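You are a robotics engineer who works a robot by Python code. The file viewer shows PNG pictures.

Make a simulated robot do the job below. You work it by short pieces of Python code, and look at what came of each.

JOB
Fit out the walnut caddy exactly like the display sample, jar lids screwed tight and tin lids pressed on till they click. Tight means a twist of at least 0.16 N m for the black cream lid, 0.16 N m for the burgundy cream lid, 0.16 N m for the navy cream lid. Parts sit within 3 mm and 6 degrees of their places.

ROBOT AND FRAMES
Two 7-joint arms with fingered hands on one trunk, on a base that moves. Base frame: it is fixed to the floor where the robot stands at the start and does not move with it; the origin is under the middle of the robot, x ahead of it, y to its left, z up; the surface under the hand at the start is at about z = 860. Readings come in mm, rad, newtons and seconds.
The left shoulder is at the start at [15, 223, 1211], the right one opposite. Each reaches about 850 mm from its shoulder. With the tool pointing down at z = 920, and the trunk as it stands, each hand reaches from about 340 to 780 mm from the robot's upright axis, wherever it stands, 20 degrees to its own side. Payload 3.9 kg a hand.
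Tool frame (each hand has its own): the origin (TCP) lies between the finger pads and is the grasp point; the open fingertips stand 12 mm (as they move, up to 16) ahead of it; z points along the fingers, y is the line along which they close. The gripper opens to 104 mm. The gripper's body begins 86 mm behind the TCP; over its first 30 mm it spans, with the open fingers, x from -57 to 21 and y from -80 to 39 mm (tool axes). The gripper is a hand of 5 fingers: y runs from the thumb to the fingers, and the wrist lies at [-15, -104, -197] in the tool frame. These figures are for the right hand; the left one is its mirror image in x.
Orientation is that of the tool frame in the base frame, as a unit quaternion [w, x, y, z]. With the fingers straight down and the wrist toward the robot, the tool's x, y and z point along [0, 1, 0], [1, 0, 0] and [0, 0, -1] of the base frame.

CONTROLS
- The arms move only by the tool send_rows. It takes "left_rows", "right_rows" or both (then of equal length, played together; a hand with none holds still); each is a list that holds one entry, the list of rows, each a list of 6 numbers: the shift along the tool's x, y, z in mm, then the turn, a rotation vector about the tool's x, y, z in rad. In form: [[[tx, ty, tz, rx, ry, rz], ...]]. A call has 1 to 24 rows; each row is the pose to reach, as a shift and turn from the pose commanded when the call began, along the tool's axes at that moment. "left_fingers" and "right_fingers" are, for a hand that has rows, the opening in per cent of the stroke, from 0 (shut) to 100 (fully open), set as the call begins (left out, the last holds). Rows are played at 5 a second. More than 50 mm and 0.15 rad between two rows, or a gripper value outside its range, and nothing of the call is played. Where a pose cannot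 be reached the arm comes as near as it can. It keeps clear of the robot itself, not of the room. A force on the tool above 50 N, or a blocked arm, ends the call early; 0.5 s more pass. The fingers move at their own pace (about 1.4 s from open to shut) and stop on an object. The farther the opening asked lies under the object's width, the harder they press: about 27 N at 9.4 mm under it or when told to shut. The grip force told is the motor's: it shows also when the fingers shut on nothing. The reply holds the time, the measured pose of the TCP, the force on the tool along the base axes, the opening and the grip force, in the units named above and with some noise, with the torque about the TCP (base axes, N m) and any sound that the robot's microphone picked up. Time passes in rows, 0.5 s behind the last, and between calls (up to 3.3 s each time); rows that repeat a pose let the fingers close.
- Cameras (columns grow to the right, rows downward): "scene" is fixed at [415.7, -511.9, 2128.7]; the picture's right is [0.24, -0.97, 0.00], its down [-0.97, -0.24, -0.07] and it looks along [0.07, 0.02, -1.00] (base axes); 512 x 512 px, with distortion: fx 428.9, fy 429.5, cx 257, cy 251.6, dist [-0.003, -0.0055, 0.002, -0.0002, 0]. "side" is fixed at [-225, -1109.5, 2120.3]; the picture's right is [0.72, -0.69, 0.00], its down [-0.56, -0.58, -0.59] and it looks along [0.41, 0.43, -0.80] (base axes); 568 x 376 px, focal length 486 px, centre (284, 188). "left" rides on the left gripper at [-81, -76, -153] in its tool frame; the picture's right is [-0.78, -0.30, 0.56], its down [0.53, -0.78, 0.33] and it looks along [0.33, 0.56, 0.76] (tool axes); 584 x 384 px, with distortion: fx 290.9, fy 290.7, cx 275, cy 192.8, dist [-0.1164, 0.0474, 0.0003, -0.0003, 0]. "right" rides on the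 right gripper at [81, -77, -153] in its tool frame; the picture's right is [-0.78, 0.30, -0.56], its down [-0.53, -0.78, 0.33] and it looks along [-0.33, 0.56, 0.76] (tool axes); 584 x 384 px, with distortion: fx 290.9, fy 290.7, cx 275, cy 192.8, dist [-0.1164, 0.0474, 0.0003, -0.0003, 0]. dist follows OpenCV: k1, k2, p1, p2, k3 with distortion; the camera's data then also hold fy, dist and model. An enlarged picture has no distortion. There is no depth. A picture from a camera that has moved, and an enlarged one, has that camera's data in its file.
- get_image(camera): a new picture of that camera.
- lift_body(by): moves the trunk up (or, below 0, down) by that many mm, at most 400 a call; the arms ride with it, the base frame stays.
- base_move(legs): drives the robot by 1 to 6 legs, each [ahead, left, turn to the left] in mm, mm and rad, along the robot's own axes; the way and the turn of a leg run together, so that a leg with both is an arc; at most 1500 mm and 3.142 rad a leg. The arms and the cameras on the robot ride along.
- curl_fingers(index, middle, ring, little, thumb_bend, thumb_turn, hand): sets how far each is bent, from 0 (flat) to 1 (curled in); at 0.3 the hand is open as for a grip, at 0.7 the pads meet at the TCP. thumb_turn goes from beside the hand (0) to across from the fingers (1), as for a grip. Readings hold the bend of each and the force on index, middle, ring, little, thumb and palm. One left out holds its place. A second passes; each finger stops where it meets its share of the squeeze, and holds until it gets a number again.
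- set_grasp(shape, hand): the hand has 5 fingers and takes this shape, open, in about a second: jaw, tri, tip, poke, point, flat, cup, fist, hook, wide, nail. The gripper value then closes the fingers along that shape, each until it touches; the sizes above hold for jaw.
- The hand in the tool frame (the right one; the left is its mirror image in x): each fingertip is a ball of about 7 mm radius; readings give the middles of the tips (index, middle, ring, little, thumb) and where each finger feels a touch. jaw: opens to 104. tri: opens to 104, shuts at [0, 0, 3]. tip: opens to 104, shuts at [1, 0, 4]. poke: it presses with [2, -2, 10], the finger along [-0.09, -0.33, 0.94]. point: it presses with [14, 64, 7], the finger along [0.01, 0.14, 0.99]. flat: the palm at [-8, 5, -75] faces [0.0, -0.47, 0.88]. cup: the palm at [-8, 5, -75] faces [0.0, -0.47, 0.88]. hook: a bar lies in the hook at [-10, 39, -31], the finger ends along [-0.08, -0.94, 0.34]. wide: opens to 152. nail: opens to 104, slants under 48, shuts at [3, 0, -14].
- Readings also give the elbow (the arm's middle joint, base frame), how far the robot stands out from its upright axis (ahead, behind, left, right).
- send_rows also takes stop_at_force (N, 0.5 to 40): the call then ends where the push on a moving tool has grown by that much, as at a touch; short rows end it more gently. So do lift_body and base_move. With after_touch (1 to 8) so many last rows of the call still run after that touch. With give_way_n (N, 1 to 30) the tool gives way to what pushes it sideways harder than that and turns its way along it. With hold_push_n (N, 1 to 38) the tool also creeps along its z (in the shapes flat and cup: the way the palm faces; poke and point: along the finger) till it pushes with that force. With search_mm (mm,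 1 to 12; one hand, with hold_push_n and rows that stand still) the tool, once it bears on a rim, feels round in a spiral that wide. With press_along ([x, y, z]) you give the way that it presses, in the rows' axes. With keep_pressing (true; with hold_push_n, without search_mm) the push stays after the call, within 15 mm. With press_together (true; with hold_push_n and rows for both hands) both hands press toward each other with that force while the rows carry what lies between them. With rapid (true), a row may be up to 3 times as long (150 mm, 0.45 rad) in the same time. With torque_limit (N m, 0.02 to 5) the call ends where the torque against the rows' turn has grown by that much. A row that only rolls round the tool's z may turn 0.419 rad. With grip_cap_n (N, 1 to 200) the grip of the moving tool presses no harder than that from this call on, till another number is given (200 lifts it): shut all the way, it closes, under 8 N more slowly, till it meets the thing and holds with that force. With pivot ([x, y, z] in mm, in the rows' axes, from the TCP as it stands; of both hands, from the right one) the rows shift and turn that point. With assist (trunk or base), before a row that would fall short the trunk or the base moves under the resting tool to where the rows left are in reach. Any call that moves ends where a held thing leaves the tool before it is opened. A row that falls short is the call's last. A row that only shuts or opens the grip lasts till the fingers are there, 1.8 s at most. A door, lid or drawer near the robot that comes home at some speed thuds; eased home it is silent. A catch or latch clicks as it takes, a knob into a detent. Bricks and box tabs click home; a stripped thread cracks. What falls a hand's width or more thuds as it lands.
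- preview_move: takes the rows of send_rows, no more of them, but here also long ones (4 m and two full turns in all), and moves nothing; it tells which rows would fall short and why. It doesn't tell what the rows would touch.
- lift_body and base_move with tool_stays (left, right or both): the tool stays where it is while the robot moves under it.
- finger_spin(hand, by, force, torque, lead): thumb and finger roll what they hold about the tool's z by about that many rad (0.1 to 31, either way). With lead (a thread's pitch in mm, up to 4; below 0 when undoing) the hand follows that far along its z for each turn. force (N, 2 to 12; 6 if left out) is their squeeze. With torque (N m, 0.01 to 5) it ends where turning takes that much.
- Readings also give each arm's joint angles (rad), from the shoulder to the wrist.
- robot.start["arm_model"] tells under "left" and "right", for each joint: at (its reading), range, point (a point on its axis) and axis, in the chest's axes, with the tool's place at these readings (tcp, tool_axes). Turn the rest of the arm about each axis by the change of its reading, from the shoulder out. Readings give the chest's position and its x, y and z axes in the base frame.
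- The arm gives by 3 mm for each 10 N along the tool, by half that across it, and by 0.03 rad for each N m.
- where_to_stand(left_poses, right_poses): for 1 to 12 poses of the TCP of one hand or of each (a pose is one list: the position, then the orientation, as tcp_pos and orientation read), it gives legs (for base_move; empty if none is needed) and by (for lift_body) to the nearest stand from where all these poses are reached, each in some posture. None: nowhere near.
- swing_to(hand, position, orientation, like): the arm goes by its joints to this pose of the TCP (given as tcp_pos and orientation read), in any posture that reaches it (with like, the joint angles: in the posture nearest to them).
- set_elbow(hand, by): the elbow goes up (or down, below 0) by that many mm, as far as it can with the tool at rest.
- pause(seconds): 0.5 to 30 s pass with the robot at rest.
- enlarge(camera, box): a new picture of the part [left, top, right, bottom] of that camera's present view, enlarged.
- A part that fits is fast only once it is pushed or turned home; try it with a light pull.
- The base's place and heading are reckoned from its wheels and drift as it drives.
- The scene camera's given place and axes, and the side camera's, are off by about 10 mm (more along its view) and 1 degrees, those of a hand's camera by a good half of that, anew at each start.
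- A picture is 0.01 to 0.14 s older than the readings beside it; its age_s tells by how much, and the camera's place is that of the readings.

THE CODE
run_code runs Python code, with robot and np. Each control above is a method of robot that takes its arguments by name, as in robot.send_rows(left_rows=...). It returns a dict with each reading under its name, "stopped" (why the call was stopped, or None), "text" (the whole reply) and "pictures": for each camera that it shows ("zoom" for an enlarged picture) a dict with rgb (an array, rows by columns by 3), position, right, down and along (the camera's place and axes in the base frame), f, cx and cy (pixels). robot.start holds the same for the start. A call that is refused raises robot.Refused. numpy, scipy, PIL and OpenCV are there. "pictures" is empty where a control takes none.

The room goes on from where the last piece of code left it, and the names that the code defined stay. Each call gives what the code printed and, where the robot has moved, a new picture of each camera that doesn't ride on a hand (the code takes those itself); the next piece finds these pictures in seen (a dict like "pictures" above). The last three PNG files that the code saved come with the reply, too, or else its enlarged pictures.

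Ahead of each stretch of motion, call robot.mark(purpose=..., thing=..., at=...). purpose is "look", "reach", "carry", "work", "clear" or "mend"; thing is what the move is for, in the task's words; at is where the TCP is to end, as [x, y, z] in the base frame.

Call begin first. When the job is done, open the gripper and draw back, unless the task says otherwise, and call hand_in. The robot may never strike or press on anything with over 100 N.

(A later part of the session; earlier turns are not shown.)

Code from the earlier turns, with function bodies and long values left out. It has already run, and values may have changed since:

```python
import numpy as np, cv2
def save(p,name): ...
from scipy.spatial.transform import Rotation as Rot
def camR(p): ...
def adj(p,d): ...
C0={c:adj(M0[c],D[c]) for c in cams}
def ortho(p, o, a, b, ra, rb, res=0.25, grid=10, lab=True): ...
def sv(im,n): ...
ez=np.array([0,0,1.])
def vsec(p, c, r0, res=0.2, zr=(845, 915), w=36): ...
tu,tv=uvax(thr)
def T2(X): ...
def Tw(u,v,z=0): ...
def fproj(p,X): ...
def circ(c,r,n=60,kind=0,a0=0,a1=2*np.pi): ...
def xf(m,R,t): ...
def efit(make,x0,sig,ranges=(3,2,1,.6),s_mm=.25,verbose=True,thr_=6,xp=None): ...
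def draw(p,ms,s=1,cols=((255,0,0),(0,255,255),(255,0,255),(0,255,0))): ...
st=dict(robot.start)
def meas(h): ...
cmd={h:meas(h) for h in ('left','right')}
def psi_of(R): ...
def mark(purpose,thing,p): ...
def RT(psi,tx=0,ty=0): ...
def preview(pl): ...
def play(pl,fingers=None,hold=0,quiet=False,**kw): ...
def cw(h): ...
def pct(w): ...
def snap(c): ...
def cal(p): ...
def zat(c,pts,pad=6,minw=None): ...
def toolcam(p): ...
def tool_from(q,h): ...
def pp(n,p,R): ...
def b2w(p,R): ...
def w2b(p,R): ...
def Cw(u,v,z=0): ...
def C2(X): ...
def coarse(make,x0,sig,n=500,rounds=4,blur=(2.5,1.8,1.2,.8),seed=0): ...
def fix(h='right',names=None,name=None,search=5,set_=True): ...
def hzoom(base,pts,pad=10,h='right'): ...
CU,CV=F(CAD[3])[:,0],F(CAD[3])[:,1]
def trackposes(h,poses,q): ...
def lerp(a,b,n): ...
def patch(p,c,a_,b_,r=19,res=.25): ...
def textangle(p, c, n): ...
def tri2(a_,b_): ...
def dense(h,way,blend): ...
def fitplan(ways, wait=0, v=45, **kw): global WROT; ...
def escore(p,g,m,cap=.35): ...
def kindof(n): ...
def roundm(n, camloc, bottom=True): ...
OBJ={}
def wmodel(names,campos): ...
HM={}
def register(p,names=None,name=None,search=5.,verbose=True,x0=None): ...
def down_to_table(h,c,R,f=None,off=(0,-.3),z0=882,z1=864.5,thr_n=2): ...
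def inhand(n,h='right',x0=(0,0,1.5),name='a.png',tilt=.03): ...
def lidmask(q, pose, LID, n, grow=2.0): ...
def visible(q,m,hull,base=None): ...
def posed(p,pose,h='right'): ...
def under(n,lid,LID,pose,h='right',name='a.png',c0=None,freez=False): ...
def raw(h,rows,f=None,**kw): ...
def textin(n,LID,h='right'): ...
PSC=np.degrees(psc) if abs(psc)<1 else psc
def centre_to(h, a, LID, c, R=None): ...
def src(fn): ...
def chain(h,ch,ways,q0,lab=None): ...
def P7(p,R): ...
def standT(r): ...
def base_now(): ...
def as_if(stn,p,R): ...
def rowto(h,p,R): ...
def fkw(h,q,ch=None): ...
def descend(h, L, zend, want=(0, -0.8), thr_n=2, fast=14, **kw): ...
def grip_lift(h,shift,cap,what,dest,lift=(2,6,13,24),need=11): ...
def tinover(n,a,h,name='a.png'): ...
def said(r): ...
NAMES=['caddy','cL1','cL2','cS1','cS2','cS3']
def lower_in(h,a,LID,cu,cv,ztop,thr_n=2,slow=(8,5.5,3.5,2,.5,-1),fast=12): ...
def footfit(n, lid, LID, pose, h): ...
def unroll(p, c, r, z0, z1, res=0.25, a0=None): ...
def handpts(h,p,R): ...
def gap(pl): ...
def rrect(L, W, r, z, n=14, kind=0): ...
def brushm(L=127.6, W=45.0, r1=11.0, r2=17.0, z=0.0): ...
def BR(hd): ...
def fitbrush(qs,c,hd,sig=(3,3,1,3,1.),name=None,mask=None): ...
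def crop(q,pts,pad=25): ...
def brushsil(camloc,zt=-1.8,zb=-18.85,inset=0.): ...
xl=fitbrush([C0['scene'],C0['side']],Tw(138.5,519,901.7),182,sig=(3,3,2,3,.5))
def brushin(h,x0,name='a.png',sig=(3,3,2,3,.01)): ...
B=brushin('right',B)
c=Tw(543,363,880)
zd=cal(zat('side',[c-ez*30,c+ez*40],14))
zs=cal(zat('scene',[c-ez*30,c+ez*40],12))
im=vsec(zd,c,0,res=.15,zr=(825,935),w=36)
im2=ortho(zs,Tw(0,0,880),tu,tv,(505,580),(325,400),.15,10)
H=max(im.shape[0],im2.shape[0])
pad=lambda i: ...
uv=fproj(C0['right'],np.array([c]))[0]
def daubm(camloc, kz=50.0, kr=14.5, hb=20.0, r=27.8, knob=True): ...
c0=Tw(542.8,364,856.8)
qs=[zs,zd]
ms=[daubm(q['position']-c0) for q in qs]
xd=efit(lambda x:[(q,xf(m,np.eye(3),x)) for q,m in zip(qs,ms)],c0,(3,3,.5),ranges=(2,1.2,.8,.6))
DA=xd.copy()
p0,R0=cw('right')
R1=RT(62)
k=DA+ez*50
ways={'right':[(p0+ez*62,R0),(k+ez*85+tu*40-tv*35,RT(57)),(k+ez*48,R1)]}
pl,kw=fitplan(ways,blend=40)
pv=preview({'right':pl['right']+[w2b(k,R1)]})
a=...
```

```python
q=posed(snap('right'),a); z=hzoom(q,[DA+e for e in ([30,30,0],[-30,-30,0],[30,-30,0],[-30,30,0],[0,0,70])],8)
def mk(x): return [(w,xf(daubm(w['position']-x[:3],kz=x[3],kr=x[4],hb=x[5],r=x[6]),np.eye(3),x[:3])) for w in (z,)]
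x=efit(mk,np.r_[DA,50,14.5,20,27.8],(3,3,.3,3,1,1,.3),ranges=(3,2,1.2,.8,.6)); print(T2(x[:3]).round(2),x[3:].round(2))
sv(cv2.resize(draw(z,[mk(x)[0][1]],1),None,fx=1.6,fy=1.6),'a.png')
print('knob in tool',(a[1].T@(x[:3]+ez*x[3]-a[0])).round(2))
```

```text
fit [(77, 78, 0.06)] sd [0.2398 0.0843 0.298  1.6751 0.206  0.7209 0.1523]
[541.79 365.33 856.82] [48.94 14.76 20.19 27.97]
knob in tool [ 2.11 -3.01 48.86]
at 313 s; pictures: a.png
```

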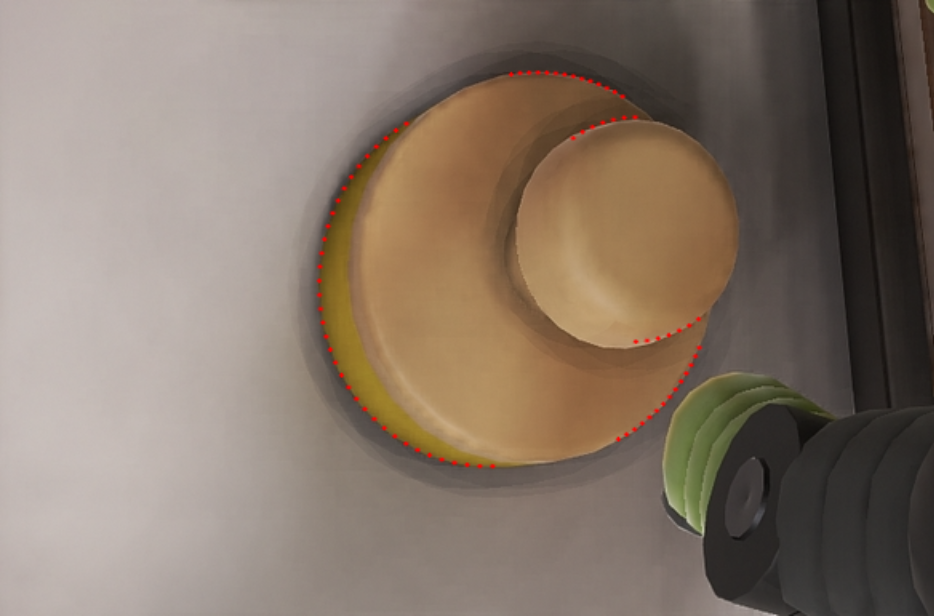

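```python
KZ=49.5
cmd['right']=w2b(a[0],RT(psi_of(a[1]))); Lk=a[1].T@(x[:3]+ez*KZ-a[0])
p0,R0=cw('right'); g=x[:3]+ez*KZ-R0@[.6,-2.2,2.5]
r=play({'right':[w2b(np.r_[(p0+(g-p0)*s)[:2],p0[2]+(g[2]-p0[2])*t],R0) for s,t in ((.6,.25),(1,.55),(1,.8),(1,.95),(1,1))]},{'right':pct(42)},stop_at_force=3)
def daubin(h,K,name='a.png',tilt=.03):
    q=toolcam(snap(h)); Rf=np.diag([1.,-1,-1]); K=np.array(K[:3],float); o=K+[0,0,KZ]
    z=hzoom(q,[o+e for e in ([32,32,0],[-32,-32,0],[32,-32,0],[-32,32,0],[0,0,-62])],6,h)
    cl=Rf.T@(q['position']-o); m=daubm(cl,kz=KZ,kr=14.7,hb=20.2,r=27.95,knob=False); m[:,2]-=KZ
    # knob: the whole outline but where the tips cover it
    v=cl-[0,0,KZ]; v/=np.linalg.norm(v); e1=np.cross(ez,v); e1/=np.linalg.norm(e1); e2=np.cross(v,e1)
    kn=np.array([[*(14.7*(np.cos(t)*e1+np.sin(t)*e2)),*(-np.sin(t)*e1+np.cos(t)*e2),0] for t in np.linspace(0,2*np.pi,40,endpoint=False)]); m=np.vstack([m,kn])
    mk=lambda x:[(z,xf(m,Rot.from_rotvec([x[3],x[4],0]).as_matrix()@Rf,x[:3]))]
    x=efit(mk,np.r_[K,0,0],(2,2,1.,tilt,tilt),ranges=(3,2,1.2,.8,.6)); foot=x[:3]+Rot.from_rotvec([x[3],x[4],0]).as_matrix()@[0,0,KZ]
    if name: sv(cv2.resize(draw(z,[mk(x)[0][1]],1),None,fx=1.4,fy=1.4),name)
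    print('knob in tool',x[:3].round(2),'tilt',np.degrees(x[3:]).round(2),'foot',foot.round(2)); return x,foot
if r['stopped'] is None:
    K,foot=daubin('right',(.6,-2.2,2.5),name=None)
    ok=grip_lift('right',(np.clip(K[0]-.6,-2,2),np.clip(K[1]+2.2,-2,2),0),13,'dauber',Cw(-104.2,-4.9,20),lift=(2,6,13,26,44),need=9)
    K,foot=daubin('right',(.6,-2.2,2.5))
```

```text
t=315.6 stopped: None ["right joints allow a turn about the tool's z of: [1.745, -0.349]"]
  right T [534.2 363.8 910.6] psi 62.52 tilt [-0.03  0.51] F [0.1, -0.2, 0.6] Tq [-0.01, 0.03, 0.0] w 42.9 grip 0.1 [0.0, 0.0, 0.1, 0.0, 0.1, 0.0]
  fit [(88, 104, 0.16)] sd [0.3029 0.2758 0.5339 0.0054 0.0061]
knob in tool [ 1.38 -5.66  3.05] tilt [-0.93 -0.59] foot [ 0.87 -4.85 52.54]
t=317.1 stopped: None ["right joints allow a turn about the tool's z of: [1.745, -0.349]"]
  right T [535.8 361.5 910.6] psi 62.52 tilt [-0.03  0.51] F [-0.8, 0.5, 0.8] Tq [0.0, -0.01, 0.0] w 22.6 grip 6.3 [1.5, 1.8, 0.1, 0.0, 3.5, 0.0]
[[6.8, 11.2, 4.2], [-7.2, 11.4, 3.9], None, None, [-0.2, -16.3, 3.3]]
  fit [(56, 104, 0.23)] sd [0.4464 0.4047 0.7092 0.0085 0.0088]
knob in tool [ 0.28 -3.33  2.62] tilt [ 0.74 -0.31] foot [ 2.000e-02 -3.970e+00  5.212e+01]
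at 317 s; pictures: scene, side, a.png
```

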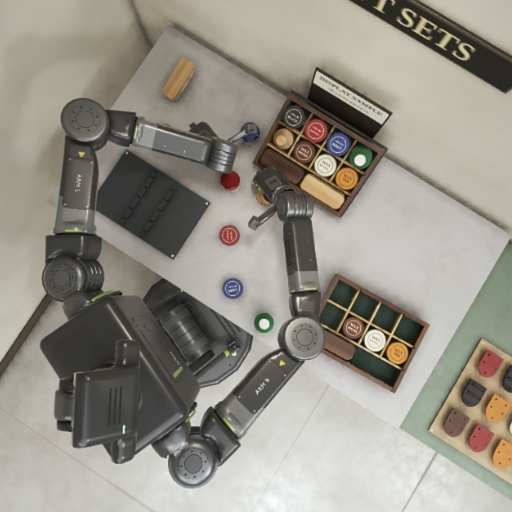

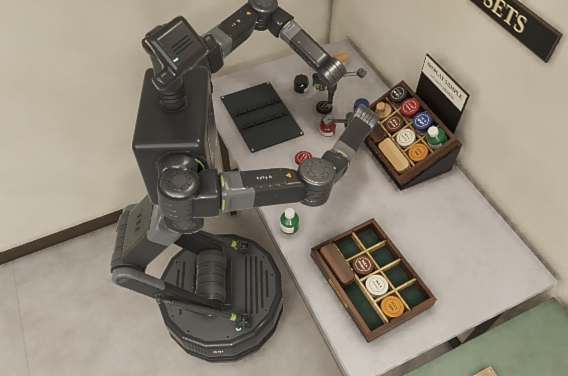

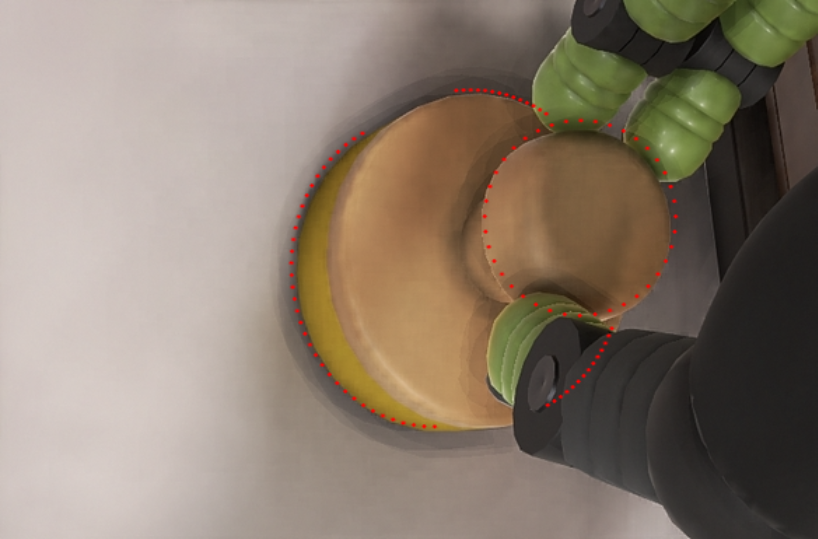

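```python
p0,R0=cw('right'); mark('carry','dauber',Cw(-104.2,-4.9,20))
r=play({'right':[w2b(p0+ez*z,R0) for z in (0,0,0,2,6,13,26,44)]}); print(st['right_touch'])
K,foot=daubin('right',(.3,-4,2.6))
```

```text
t=319.3 stopped: None ["right joints allow a turn about the tool's z of: [1.745, -0.524]"]
  right T [535.5 360.6 953.9] psi 62.52 tilt [-0.03  0.51] F [-0.6, 0.6, -0.9] Tq [-0.01, 0.02, 0.02] w 22.8 grip 8.9 [3.9, 3.9, 0.0, 0.0, 7.9, 0.0]
[[5.1, 10.4, 3.9], [-7.2, 11.3, 4.4], None, None, [-0.1, -14.8, 2.2]]
  fit [(73, 104, 0.11)] sd [0.3494 0.3381 0.6054 0.0062 0.0068]
knob in tool [-0.24 -3.38  2.74] tilt [-0.63 -1.35] foot [-1.41 -2.83 52.22]
at 319 s; pictures: scene, side, a.png
```

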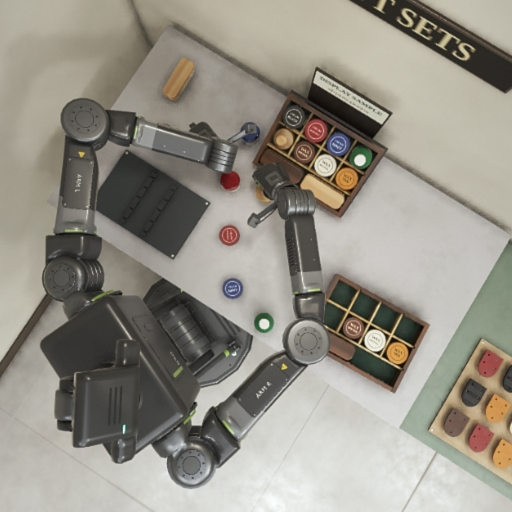

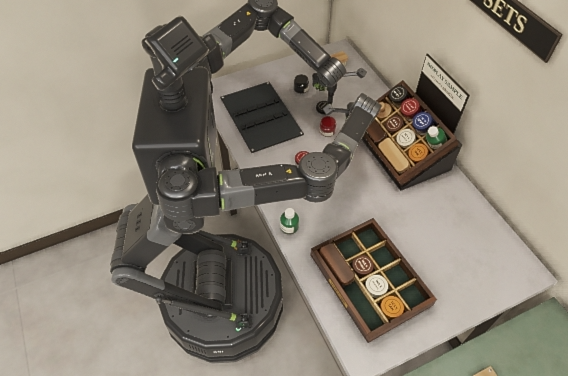

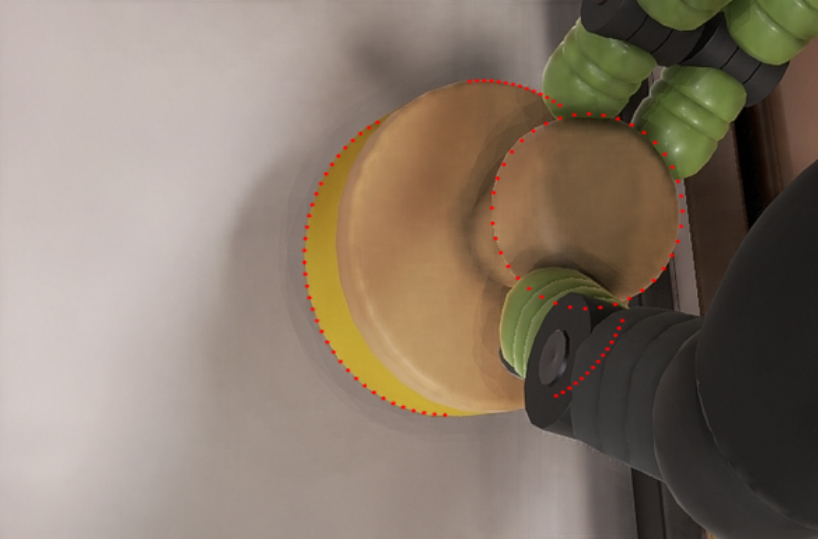

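```python
p0,R0=cw('right'); R1=RT(15)
tgt=Cw(-104.2,-4.9,8)-R1@foot
ways={'right':[(p0+ez*22+(tgt-p0)*np.array([.15,.15,0]),RT(56)),(tgt+ez*18+(p0-tgt)*np.array([.12,.12,0]),RT(19)),(tgt,R1)]}
pl,kw=fitplan(ways); print(len(pl['right']),kw); pv=preview({'right':pl['right']+[w2b(tgt-ez*40,R1)]})
if 'every row' in pv['text']:
    r=play(pl,**kw); print(st['right_touch'])
    a=fix('right',NAMES,'b.png',search=7,set_=False); cmd['right']=w2b(a[0],RT(psi_of(a[1])))
    K,foot=daubin('right',K); print('foot C',C2(a[0]+a[1]@foot).round(2),'knob C',C2(a[0]+a[1]@K[:3]).round(2))
```

```text
12 {}
preview 13 rows: every row is in reach
right fingertips at the last pose, as now bent (base frame): [[412.0, -727.0, 921.0], [411.0, -744.0, 922.0], [389.0, -759.0, 990.0], [387.0, -771.0, 995.0], [374.0, -732.0, 922.0]]
t=322.9 stopped: None ["right joints allow a turn about the tool's z of: [2.443, -3.316]"]
  right T [886.6 161.1 961.1] psi 15.21 tilt [-0.15  0.49] F [0.5, 0.5, -1.3] Tq [0.01, 0.0, 0.0] w 22.5 grip 8.6 [3.8, 5.0, 0.0, 0.0, 8.2, 0.0]
[[6.4, 10.4, 4.7], [-6.5, 12.0, 3.6], None, None, [0.1, -15.1, 2.7]]
  fit [(559, 951, 0.11)] sd [0.3629 0.2916 0.164  0.001  0.0013 0.0004]
  cam shift T [4.77 0.33 0.65] rot deg T [ 0.07 -0.16 -0.37]
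actual T [891.36 160.18 960.86] psi 14.76 tilt(u,v) [-0.16 -0.07]
cmd    T [889.31 167.11 960.94] psi 15.00 tilt(u,v) [0. 0.]
  fit [(81, 104, 0.12)] sd [0.3281 0.3328 0.6116 0.0057 0.0064]
knob in tool [ 0.02 -3.31  2.73] tilt [-0.77 -0.74] foot [-0.62 -2.65 52.22]
foot C [-103.51  -11.97    7.93] knob C [-103.87  -12.69   57.43]
at 323 s; pictures: scene, side, b.png, a.png
```

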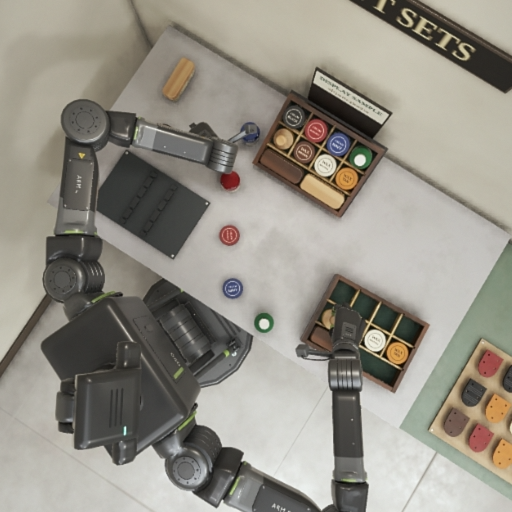

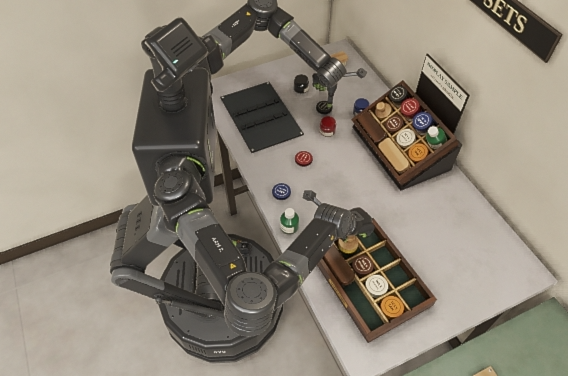

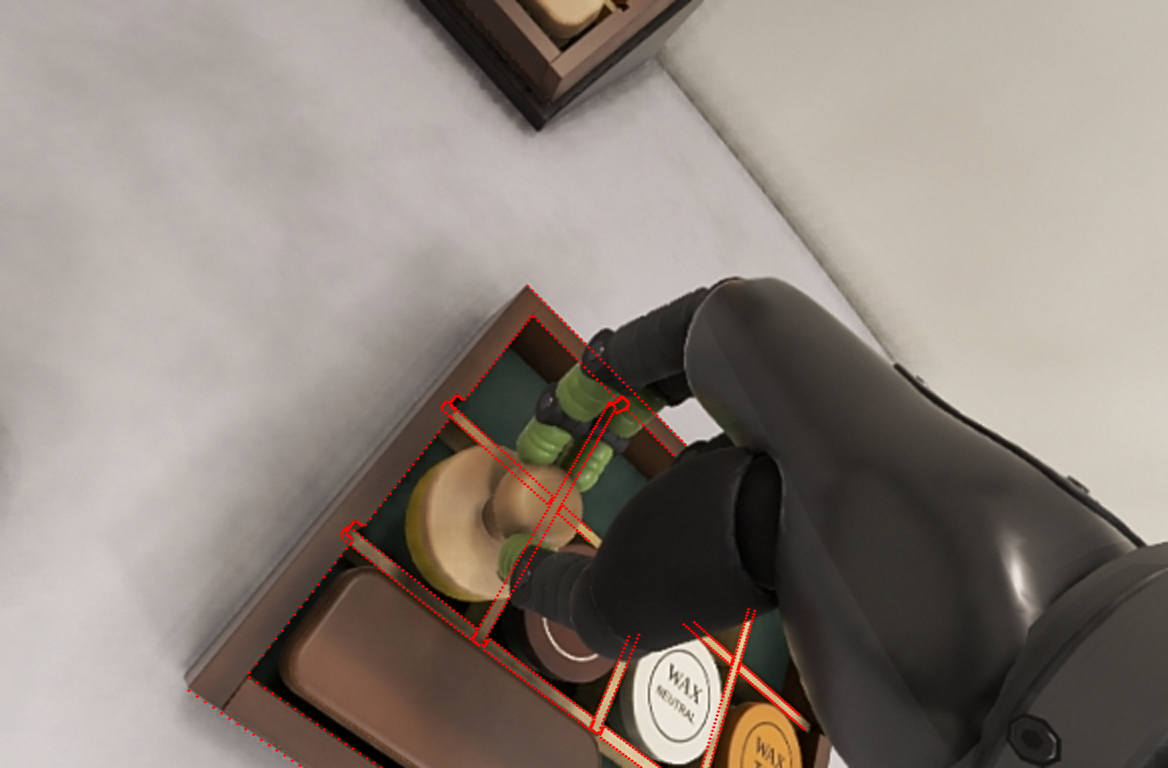

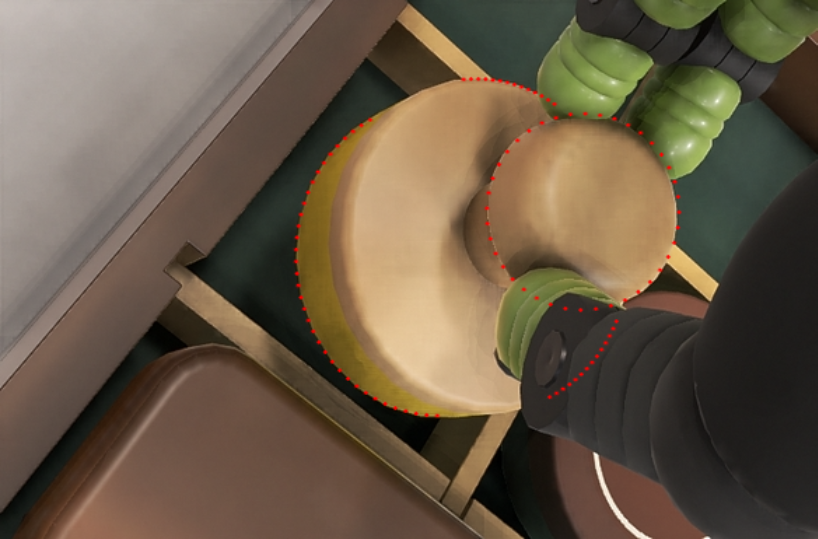

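```python
p0,R0=cw('right'); d=Cw(-104.2,-4.9,0)-(a[0]+a[1]@foot); d[2]=0; d=d-CV*.8
r=play({'right':[w2b(p0+d*s-ez*z,R0) for s,z in ((.7,2),(1,7),(1,16),(1,25),(1,32))]},stop_at_force=2.5)
a=fix('right',NAMES,None,search=7,set_=False); cmd['right']=w2b(a[0],RT(psi_of(a[1])))
K,foot=daubin('right',K); print('foot C',C2(a[0]+a[1]@foot).round(2),'knob C',C2(a[0]+a[1]@K[:3]).round(2))
```

```text
t=324.7 stopped: None ["right joints allow a turn about the tool's z of: [2.443, -3.316]"]
  right T [883.  168.5 928.3] psi 15.13 tilt [-0.06  0.57] F [-0.3, -0.8, -0.4] Tq [0.02, -0.01, 0.0] w 22.2 grip 9.4 [3.0, 4.7, 0.0, 0.1, 7.8, 0.0]
  fit [(472, 791, 0.12)] sd [0.3682 0.28   0.1982 0.0011 0.0015 0.0006]
  cam shift T [4.89 0.28 0.51] rot deg T [ 0.01 -0.22 -0.39]
actual T [888.68 168.47 928.64] psi 14.79 tilt(u,v) [-0.28 -0.18]
cmd    T [890.31 166.4  928.86] psi 14.76 tilt(u,v) [0. 0.]
  fit [(72, 104, 0.12)] sd [0.3528 0.346  0.5617 0.0067 0.0069]
knob in tool [-0.49 -3.49  2.76] tilt [-0.82 -2.01] foot [-2.23 -2.78 52.22]
foot C [-104.23   -3.44  -24.3 ] knob C [-105.54   -4.35   25.18]
at 325 s; pictures: scene, side, a.png
```

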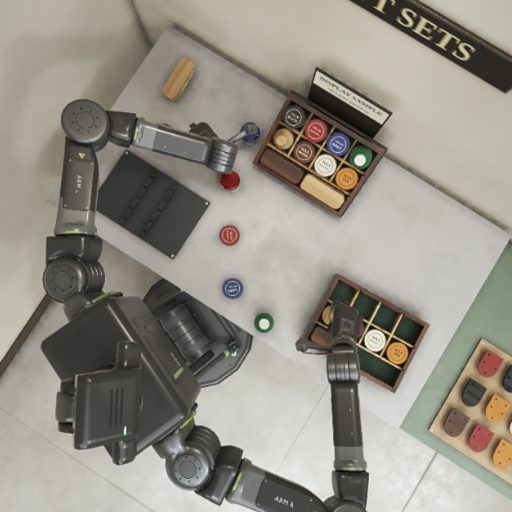

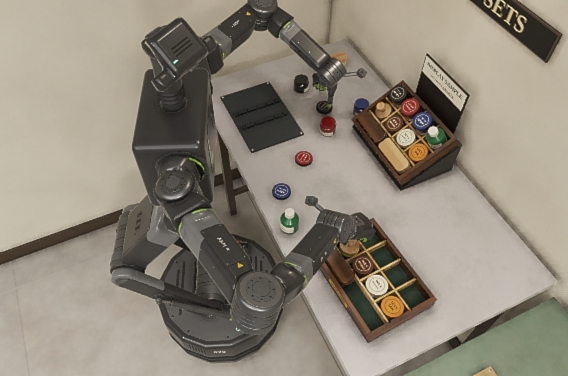

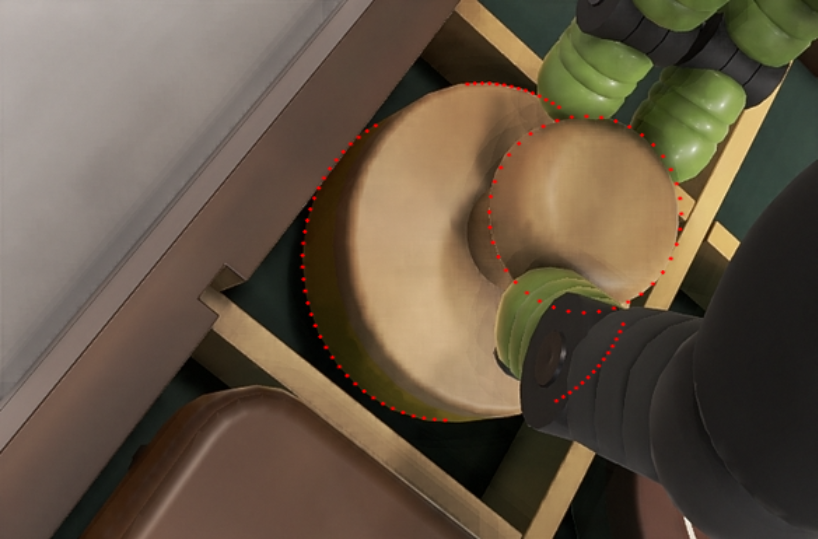

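```python
p0,R0=cw('right'); d=CU*.5-CV*1.4
r=play({'right':[w2b(p0+d-ez*z,R0) for z in (2.5,5,6.8,8,9)]},stop_at_force=2)
if r['stopped']: cmd['right']=w2b(cw('right')[0],R0)
p0,R0=cw('right'); mark('clear','dauber',Cw(140,-130,110))
r=play({'right':[w2b(p0,R0)]*3},{'right':pct(42)})
a=fix('right',NAMES,None,search=7,set_=False); cmd['right']=w2b(a[0],RT(psi_of(a[1])))
K,foot=daubin('right',K); print('foot C',C2(a[0]+a[1]@foot).round(2),'knob C',C2(a[0]+a[1]@K[:3]).round(2))
```

```text
t=326.3 stopped: stopped in row 5 (right hand): the force on the tool changed by as much as was asked; the commanded pose now lies on the row's line, as far along as the tool got ["right joints allow a turn about the tool's z of: [2.443, -3.316]", "stopped in row 5 (right hand): the force on the tool changed by as much as was asked; the commanded pose now lies on the row's line, as far along as the tool got"]
  right T [883.4 169.1 921.1] psi 15.21 tilt [-0.15  0.49] F [-0.5, -0.9, -0.1] Tq [0.04, -0.01, -0.01] w 21.6 grip 11.5 [4.0, 5.6, 0.0, 0.1, 9.7, 0.0]
t=328.0 stopped: None ["right joints allow a turn about the tool's z of: [2.443, -3.316]"]
  right T [883.5 169.1 920.9] psi 15.21 tilt [-0.15  0.49] F [-0.3, 0.3, 0.1] Tq [0.0, 0.01, -0.04] w 42.5 grip 0.1 [0.0, 0.1, 0.1, 0.0, 0.1, 0.0]
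  fit [(482, 735, 0.09)] sd [0.3411 0.2901 0.2045 0.0012 0.0014 0.0006]
  cam shift T [ 6.39 -1.13  0.23] rot deg T [ 0.11 -0.07 -0.34]
actual T [888.68 167.26 921.85] psi 14.82 tilt(u,v) [-0.33 -0.14]
cmd    T [883.4  169.08 921.1 ] psi 14.79 tilt(u,v) [0. 0.]
  fit [(79, 104, 0.17)] sd [0.3092 0.2953 0.5236 0.0055 0.0073]
knob in tool [-0.4  -3.69  2.4 ] tilt [-1.45 -1.22] foot [-1.46 -2.43 51.87]
foot C [-105.16   -4.42  -30.74] knob C [-105.65   -5.75   18.74]
at 328 s; pictures: scene, side, a.png
```

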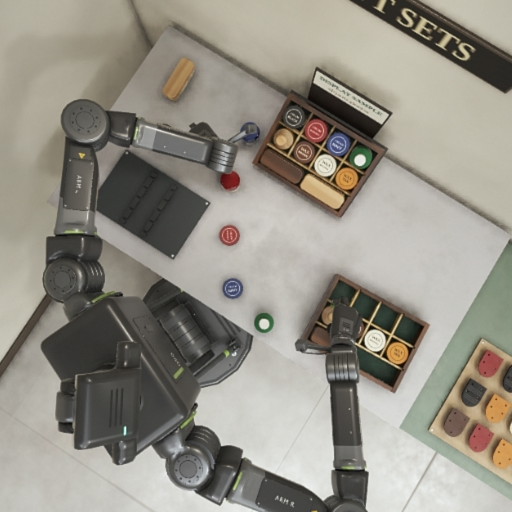

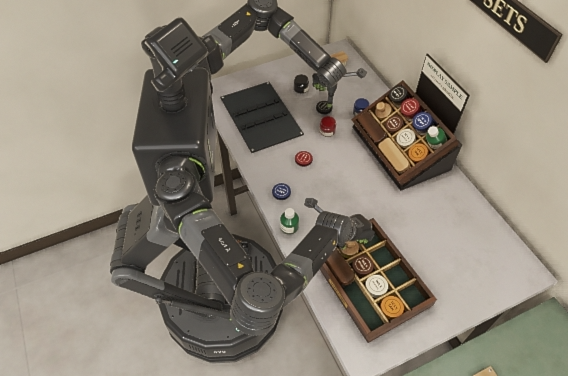

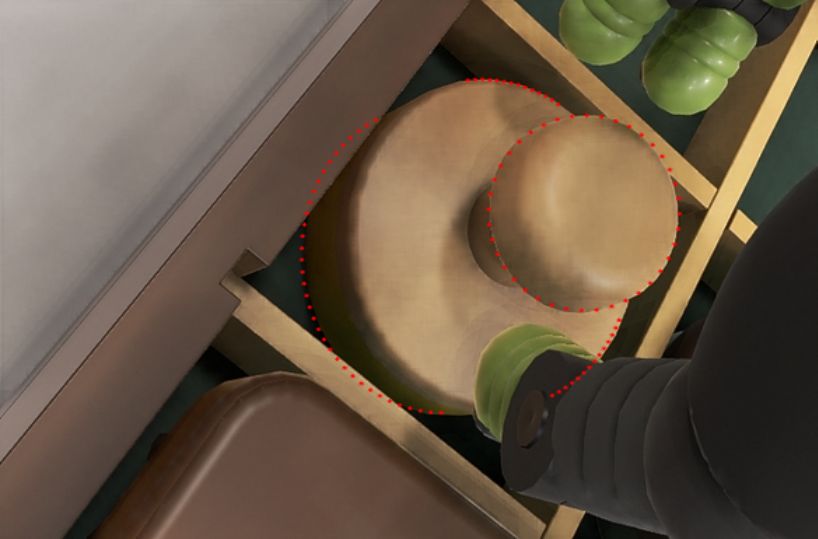

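```python
p0,R0=cw('right'); park=Cw(150,-120,110)
pl,kw=fitplan({'right':[(p0+ez*55,R0),(park,RT(5))]},blend=35); print(len(pl['right'])); pv=preview(pl)
r=play(pl,{'right':pct(69)},**kw)
pm=b2w(*meas('left')); c=OBJ['blacklid']
L=inhand('blacklid','left',x0=pm[1].T@(c-pm[0]-tu*3.5-tv*3.5-ez*3.5),name='b.png')
dt=textin('blacklid',L,'left')
ims=[]
for n in ('blackjar','redjar','navyjar'):
    c=OBJ[n]; ims.append(unroll(C0['side'],c,28.5,856,900))
sv(np.vstack(ims),'a.png')
```

```text
11
preview 11 rows: every row is in reach
right fingertips at the last pose, as now bent (base frame): [[247.0, -950.0, 1010.0], [244.0, -967.0, 1011.0], [206.0, -975.0, 1070.0], [202.0, -986.0, 1077.0], [190.0, -945.0, 1011.0]]
t=331.2 stopped: None ["right joints allow a turn about the tool's z of: [3.491, -2.269]"]
  right T [1149.   66. 1008.] psi 5.70 tilt [0.15 0.55] F [0.7, -0.3, 0.8] Tq [-0.01, 0.0, -0.02] w 67.6 grip 0.2 [0.1, 0.0, 0.0, 0.1, 0.0, 0.1]
  fit [(154, 171, 0.17), (130, 171, 0.14)] sd [0.1679 0.1645 0.421  0.0082 0.008 ]
blacklid in tool [ 8.66  4.89 50.37] tilt deg [ 0.89 -0.04]
text -64.0 score 1.0 psi 70.0
at 331 s; pictures: scene, side, b.png, a.png
```

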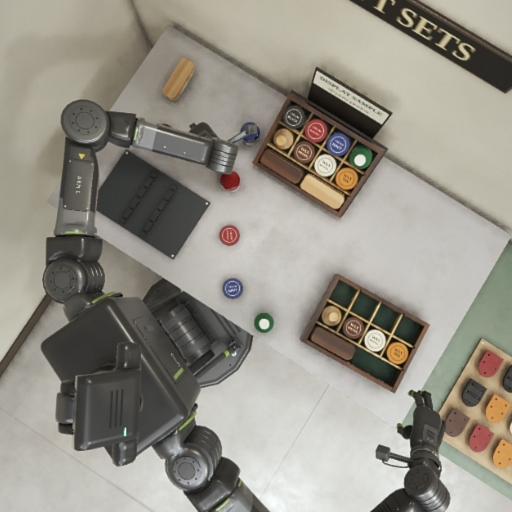

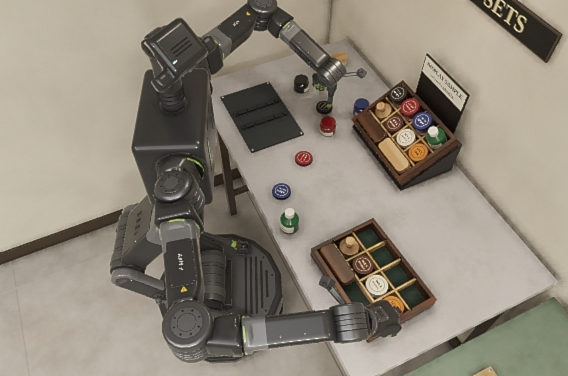

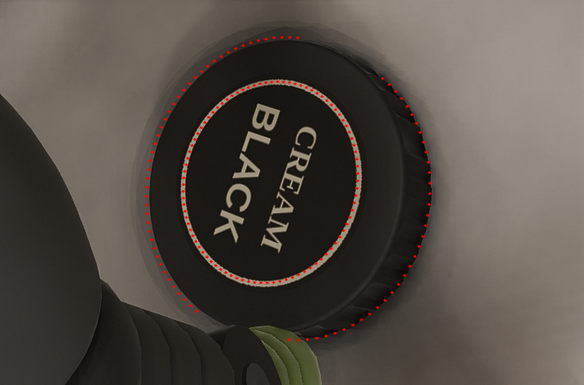

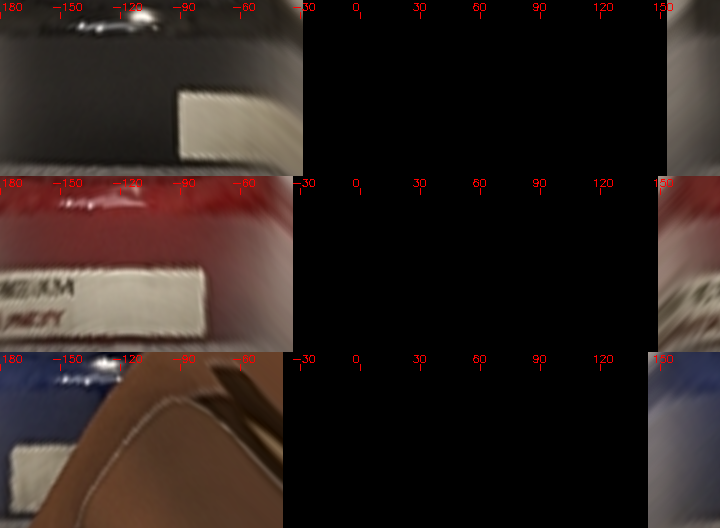

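```python
cmd['left']=w2b(OBJ['blacklid']-pm[1]@L[:3],RT(psi_of(pm[1])))
r=descend('left',L,2.0,want=(1.0,1.2))
L=inhand('blacklid','left',x0=(1,1.2,2.),name=None)
jar=OBJ['blackjar'].copy(); OBJ.pop('blacklid',None)
if abs(L[2]-2)<2.5:
    ok=grip_lift('left',(np.clip(L[0]-1.,-2.5,2.5),np.clip(L[1]-1.2,-2.5,2.5),min(L[2]-2,1)),17,'black cream lid',np.r_[jar[:2],912],lift=(2,6,13,26,44))
    LID=inhand('blacklid','left',x0=(1.2,1.2,2.)); dt=textin('blacklid',LID,'left')
```

```text
t=334.0 stopped: None ["left joints allow a turn about the tool's z of: [1.745, -0.873]"]
  left T [327.7 379.4 867.9] psi 70.15 tilt [ 0.07 -0.15] F [0.5, -0.4, -0.4] Tq [-0.03, 0.03, 0.0] w 70.1 grip 0.1 [0.0, 0.0, 0.0, 0.0, 0.0, 0.0]
  fit [(131, 171, 0.12), (131, 171, 0.08)] sd [0.166  0.1717 0.3546 0.0078 0.0074]
blacklid in tool [0.7  0.67 1.91] tilt deg [-0.05  0.19]
t=336.2 stopped: None ["left joints allow a turn about the tool's z of: [1.745, -0.873]"]
  left T [326.6 379.2 868.1] psi 70.15 tilt [ 0.14 -0.29] F [0.5, 0.7, 0.4] Tq [0.04, -0.04, -0.01] w 49.4 grip 17.0 [8.2, 8.7, 0.0, 0.1, 16.7, 0.0]
[[-8.8, 28.1, 4.6], [6.8, 28.3, 3.0], None, None, [0.3, -28.4, 2.6]]
t=337.6 stopped: None ["left joints allow a turn about the tool's z of: [4.887, -0.873]"]
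  left T [326.5 379.6 914.2] psi 70.04 tilt [ 0.18 -0.18] F [0.3, -0.3, -0.8] Tq [0.01, -0.01, 0.0] w 49.2 grip 16.8 [7.9, 8.9, 0.0, 0.0, 16.5, 0.0]
[[-9.0, 27.9, 4.1], [6.8, 28.3, 2.8], None, None, [0.2, -28.7, 2.8]]
  fit [(126, 171, 0.1), (143, 171, 0.19)] sd [0.1667 0.1736 0.3593 0.0074 0.0075]
blacklid in tool [0.84 2.06 1.16] tilt deg [-0.09  1.5 ]
text -66.0 score 1.0 psi 70.0
at 338 s; pictures: scene, side, a.png
```

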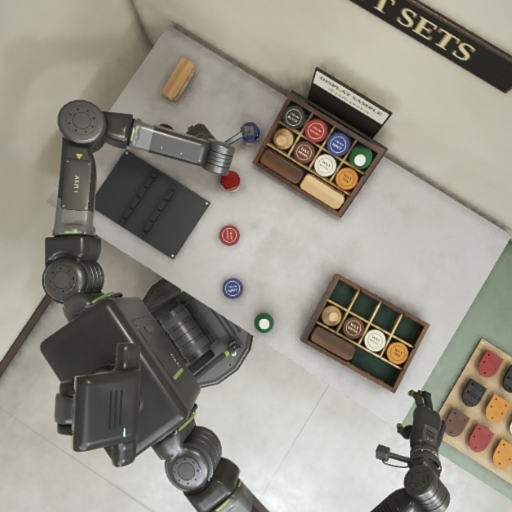

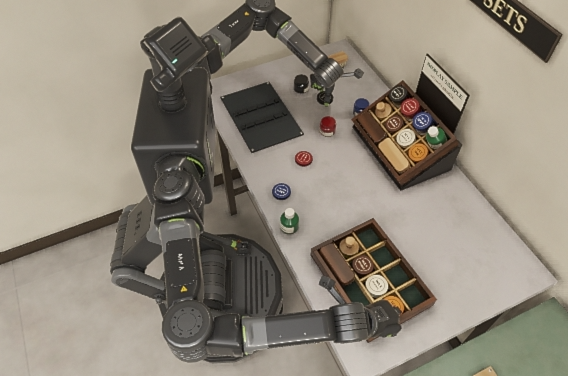

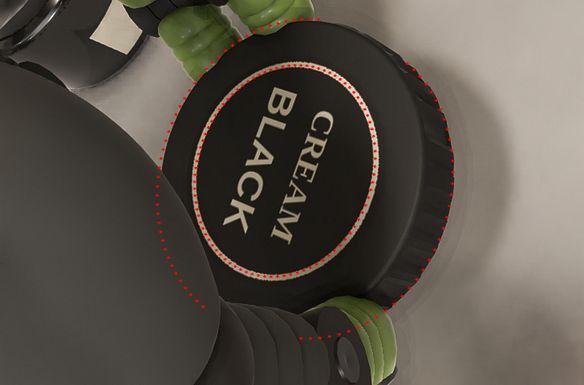

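```python
p0,R0=cw('left'); R1=RT(112)
tgt=np.r_[jar[:2],938]-R1@LID[:3]
ways={'left':[(p0+ez*28+(tgt-p0)*np.array([.3,.3,0]),RT(82)),(tgt,R1)]}
pl,kw=fitplan(ways); print(len(pl['left']),kw)
tw=[w2b(np.r_[jar[:2],908],RT(ps)) for ps in np.arange(112,-215,-20)]
pv=preview({'left':pl['left'][1::2]+tw})
pv=preview(pl)
if 'every row' in pv['text']:
    r=play(pl,**kw); print(st['left_touch'],st['left_joint angles'])
    LID=inhand('blacklid','left',x0=LID[:3],name=None)
    p=snap('left'); save(p,'b.png')
    pm=b2w(*meas('left')); a=(pm[0]+tu*4.5+tv*3+ez*3.8,pm[1])
    x,lc=under('blackjar','blacklid',LID,a,'left')
```

```text
9 {}
preview 21 rows: left hand would fall short: row 21 (row 21: joint 6, 7 at its end (1 is at the shoulder); short by 1.0 mm and 0.105 rad; another posture of the arm reaches the last pose; with assist the robot looks for a place from which the rows are in reach)
left fingertips at the last pose, as now bent (base frame): [[780.0, -109.0, 905.0], [767.0, -121.0, 905.0], [781.0, -159.0, 974.0], [773.0, -168.0, 979.0], [819.0, -163.0, 906.0]]
preview 9 rows: every row is in reach
left fingertips at the last pose, as now bent (base frame): [[804.0, -108.0, 936.0], [786.0, -109.0, 936.0], [772.0, -146.0, 1006.0], [760.0, -148.0, 1011.0], [799.0, -174.0, 938.0]]
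t=340.3 stopped: None ["left joints allow a turn about the tool's z of: [5.411, -0.349]"]
  left T [194.4 351.3 934.5] psi 112.03 tilt [-0.    0.11] F [-0.9, 0.3, 0.4] Tq [-0.04, -0.02, -0.02] w 48.9 grip 16.6 [7.9, 9.8, 0.1, 0.1, 16.9, 0.0]
[[-7.9, 28.0, 2.5], [6.8, 27.9, 3.4], None, None, [-1.0, -29.0, 2.1]] [1.705, 1.215, -1.927, 1.646, 1.349, -1.92, 2.742]
  fit [(129, 171, 0.12), (125, 171, 0.13)] sd [0.1746 0.1831 0.3659 0.0081 0.0074]
blacklid in tool [0.33 2.24 0.56] tilt deg [-0.95  1.18]
  fit [(31, 34, 0.19), (20, 34, 0.15)] sd [0.1314 0.1752 0.05  ]
blackjar T [202.08 359.32 904.4 ] lid top T [196.91 353.18 937.74] shift needed T [5.17 6.14]
at 340 s; pictures: scene, side, b.png, a.png
```

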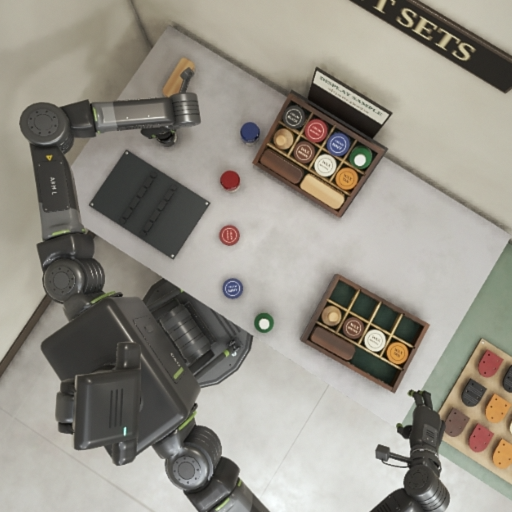

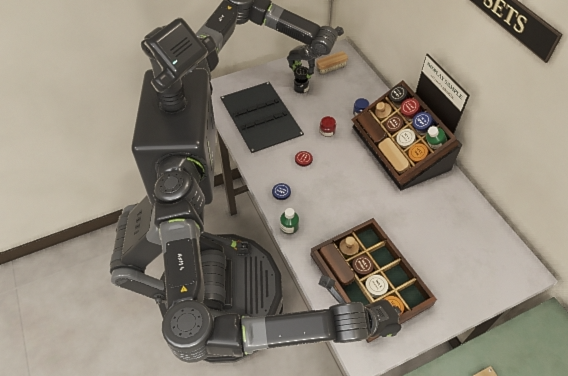

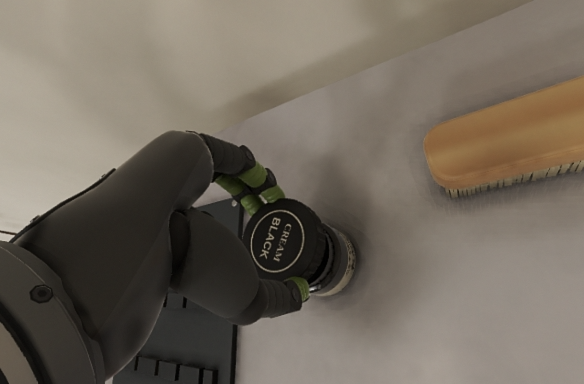

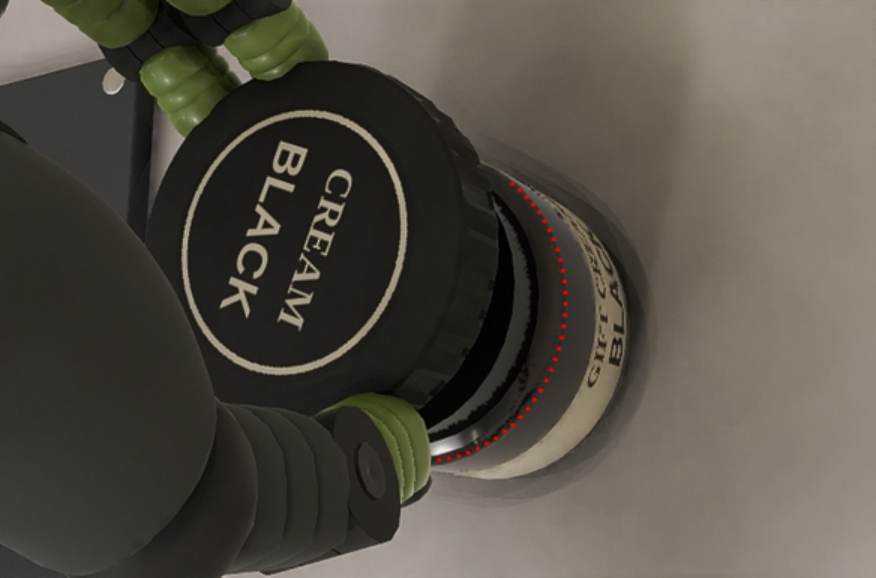

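```python
def labelm(camloc,a_lo,a_hi,r=28.6,z1=877.,z0=860.5,lim=1.15):
    # edges of the label between headings a_lo..a_hi (deg, psi convention), where they face the camera; z absolute
    a0=np.arctan2(camloc[1],camloc[0]); m=np.vstack([circ([0,0,z],r,120,0) for z in (z1,z0)]); an=np.arctan2(m[:,1],m[:,0])
    hd=np.degrees(np.arctan2(-(m[:,:3]@tu),m[:,:3]@tv))
    return m[(np.abs((an-a0+np.pi)%(2*np.pi)-np.pi)<lim)&((hd-a_lo)%360<(a_hi-a_lo)%360)]
c=OBJ['redjar']; c0=np.r_[c[:2],0]
ims=[unroll(C0[k],c,28.5,850,906) for k in ('side','right','left','scene')]
sv(np.vstack(ims),'a.png')
LB=xl.copy()
def regleft(off=(4.5,3,3.8),h='left',names=('plate',),brush=True,name=None):
    p=snap(h); pm=b2w(*meas(h)); q=posed(p,(pm[0]+tu*off[0]+tv*off[1]+ez*off[2],pm[1])); q['mask']=HM[h]
    m=wmodel(list(names),q['position'])
    if brush: m=np.vstack([m,xf(brushsil(BR(LB[3]).T@(q['position']-LB[:3]),zb=-18.3),BR(LB[3]),LB[:3])])
    uv=fproj(q,m[:,:3]); ok=(uv[:,0]>2)&(uv[:,0]<582)&(uv[:,1]>2)&(uv[:,1]<382)&((m[:,:3]-q['position'])@q['along']>40); m=m[ok]; m=m[visible(q,m,None)]
    d=coarse(lambda y:[(dict(q,position=q['position']+y),m)],np.zeros(3),[3,3,1.5]); x=np.r_[camR(q)@d,0,0,0]
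    x=efit(lambda x:[(adj(q,x),m)],x,(8,8,8,.003,.003,.003),(1.5,1.,.8,.6),xp=np.r_[x[:3],0,0,0]); q2=adj(q,x); q2.pop('mask')
    if name: sv(draw(q2,[m],2),name)
    a=tool_from(q2,h); pp('actual',*a); pp('meas  ',*pm); return a
a=regleft(name='b.png')
print('lid',T2(a[0]+a[1]@LID[:3]).round(2),'jar',T2(jar).round(2))
```

```text
fit [(2, 158, 0.64)] sd [3.6063e+00 5.6993e+00 7.4933e+00 3.0000e-03 3.0000e-03 3.0000e-03]
actual T [202.53 357.48 938.56] psi 140.94 tilt(u,v) [-35.9   38.97]
meas   T [194.36 351.33 934.5 ] psi 112.03 tilt(u,v) [-0.11 -0.04]
lid [201.01 356.21 937.32] jar [196.92 355.77 904.4 ]
at 340 s; pictures: a.png, b.png
```

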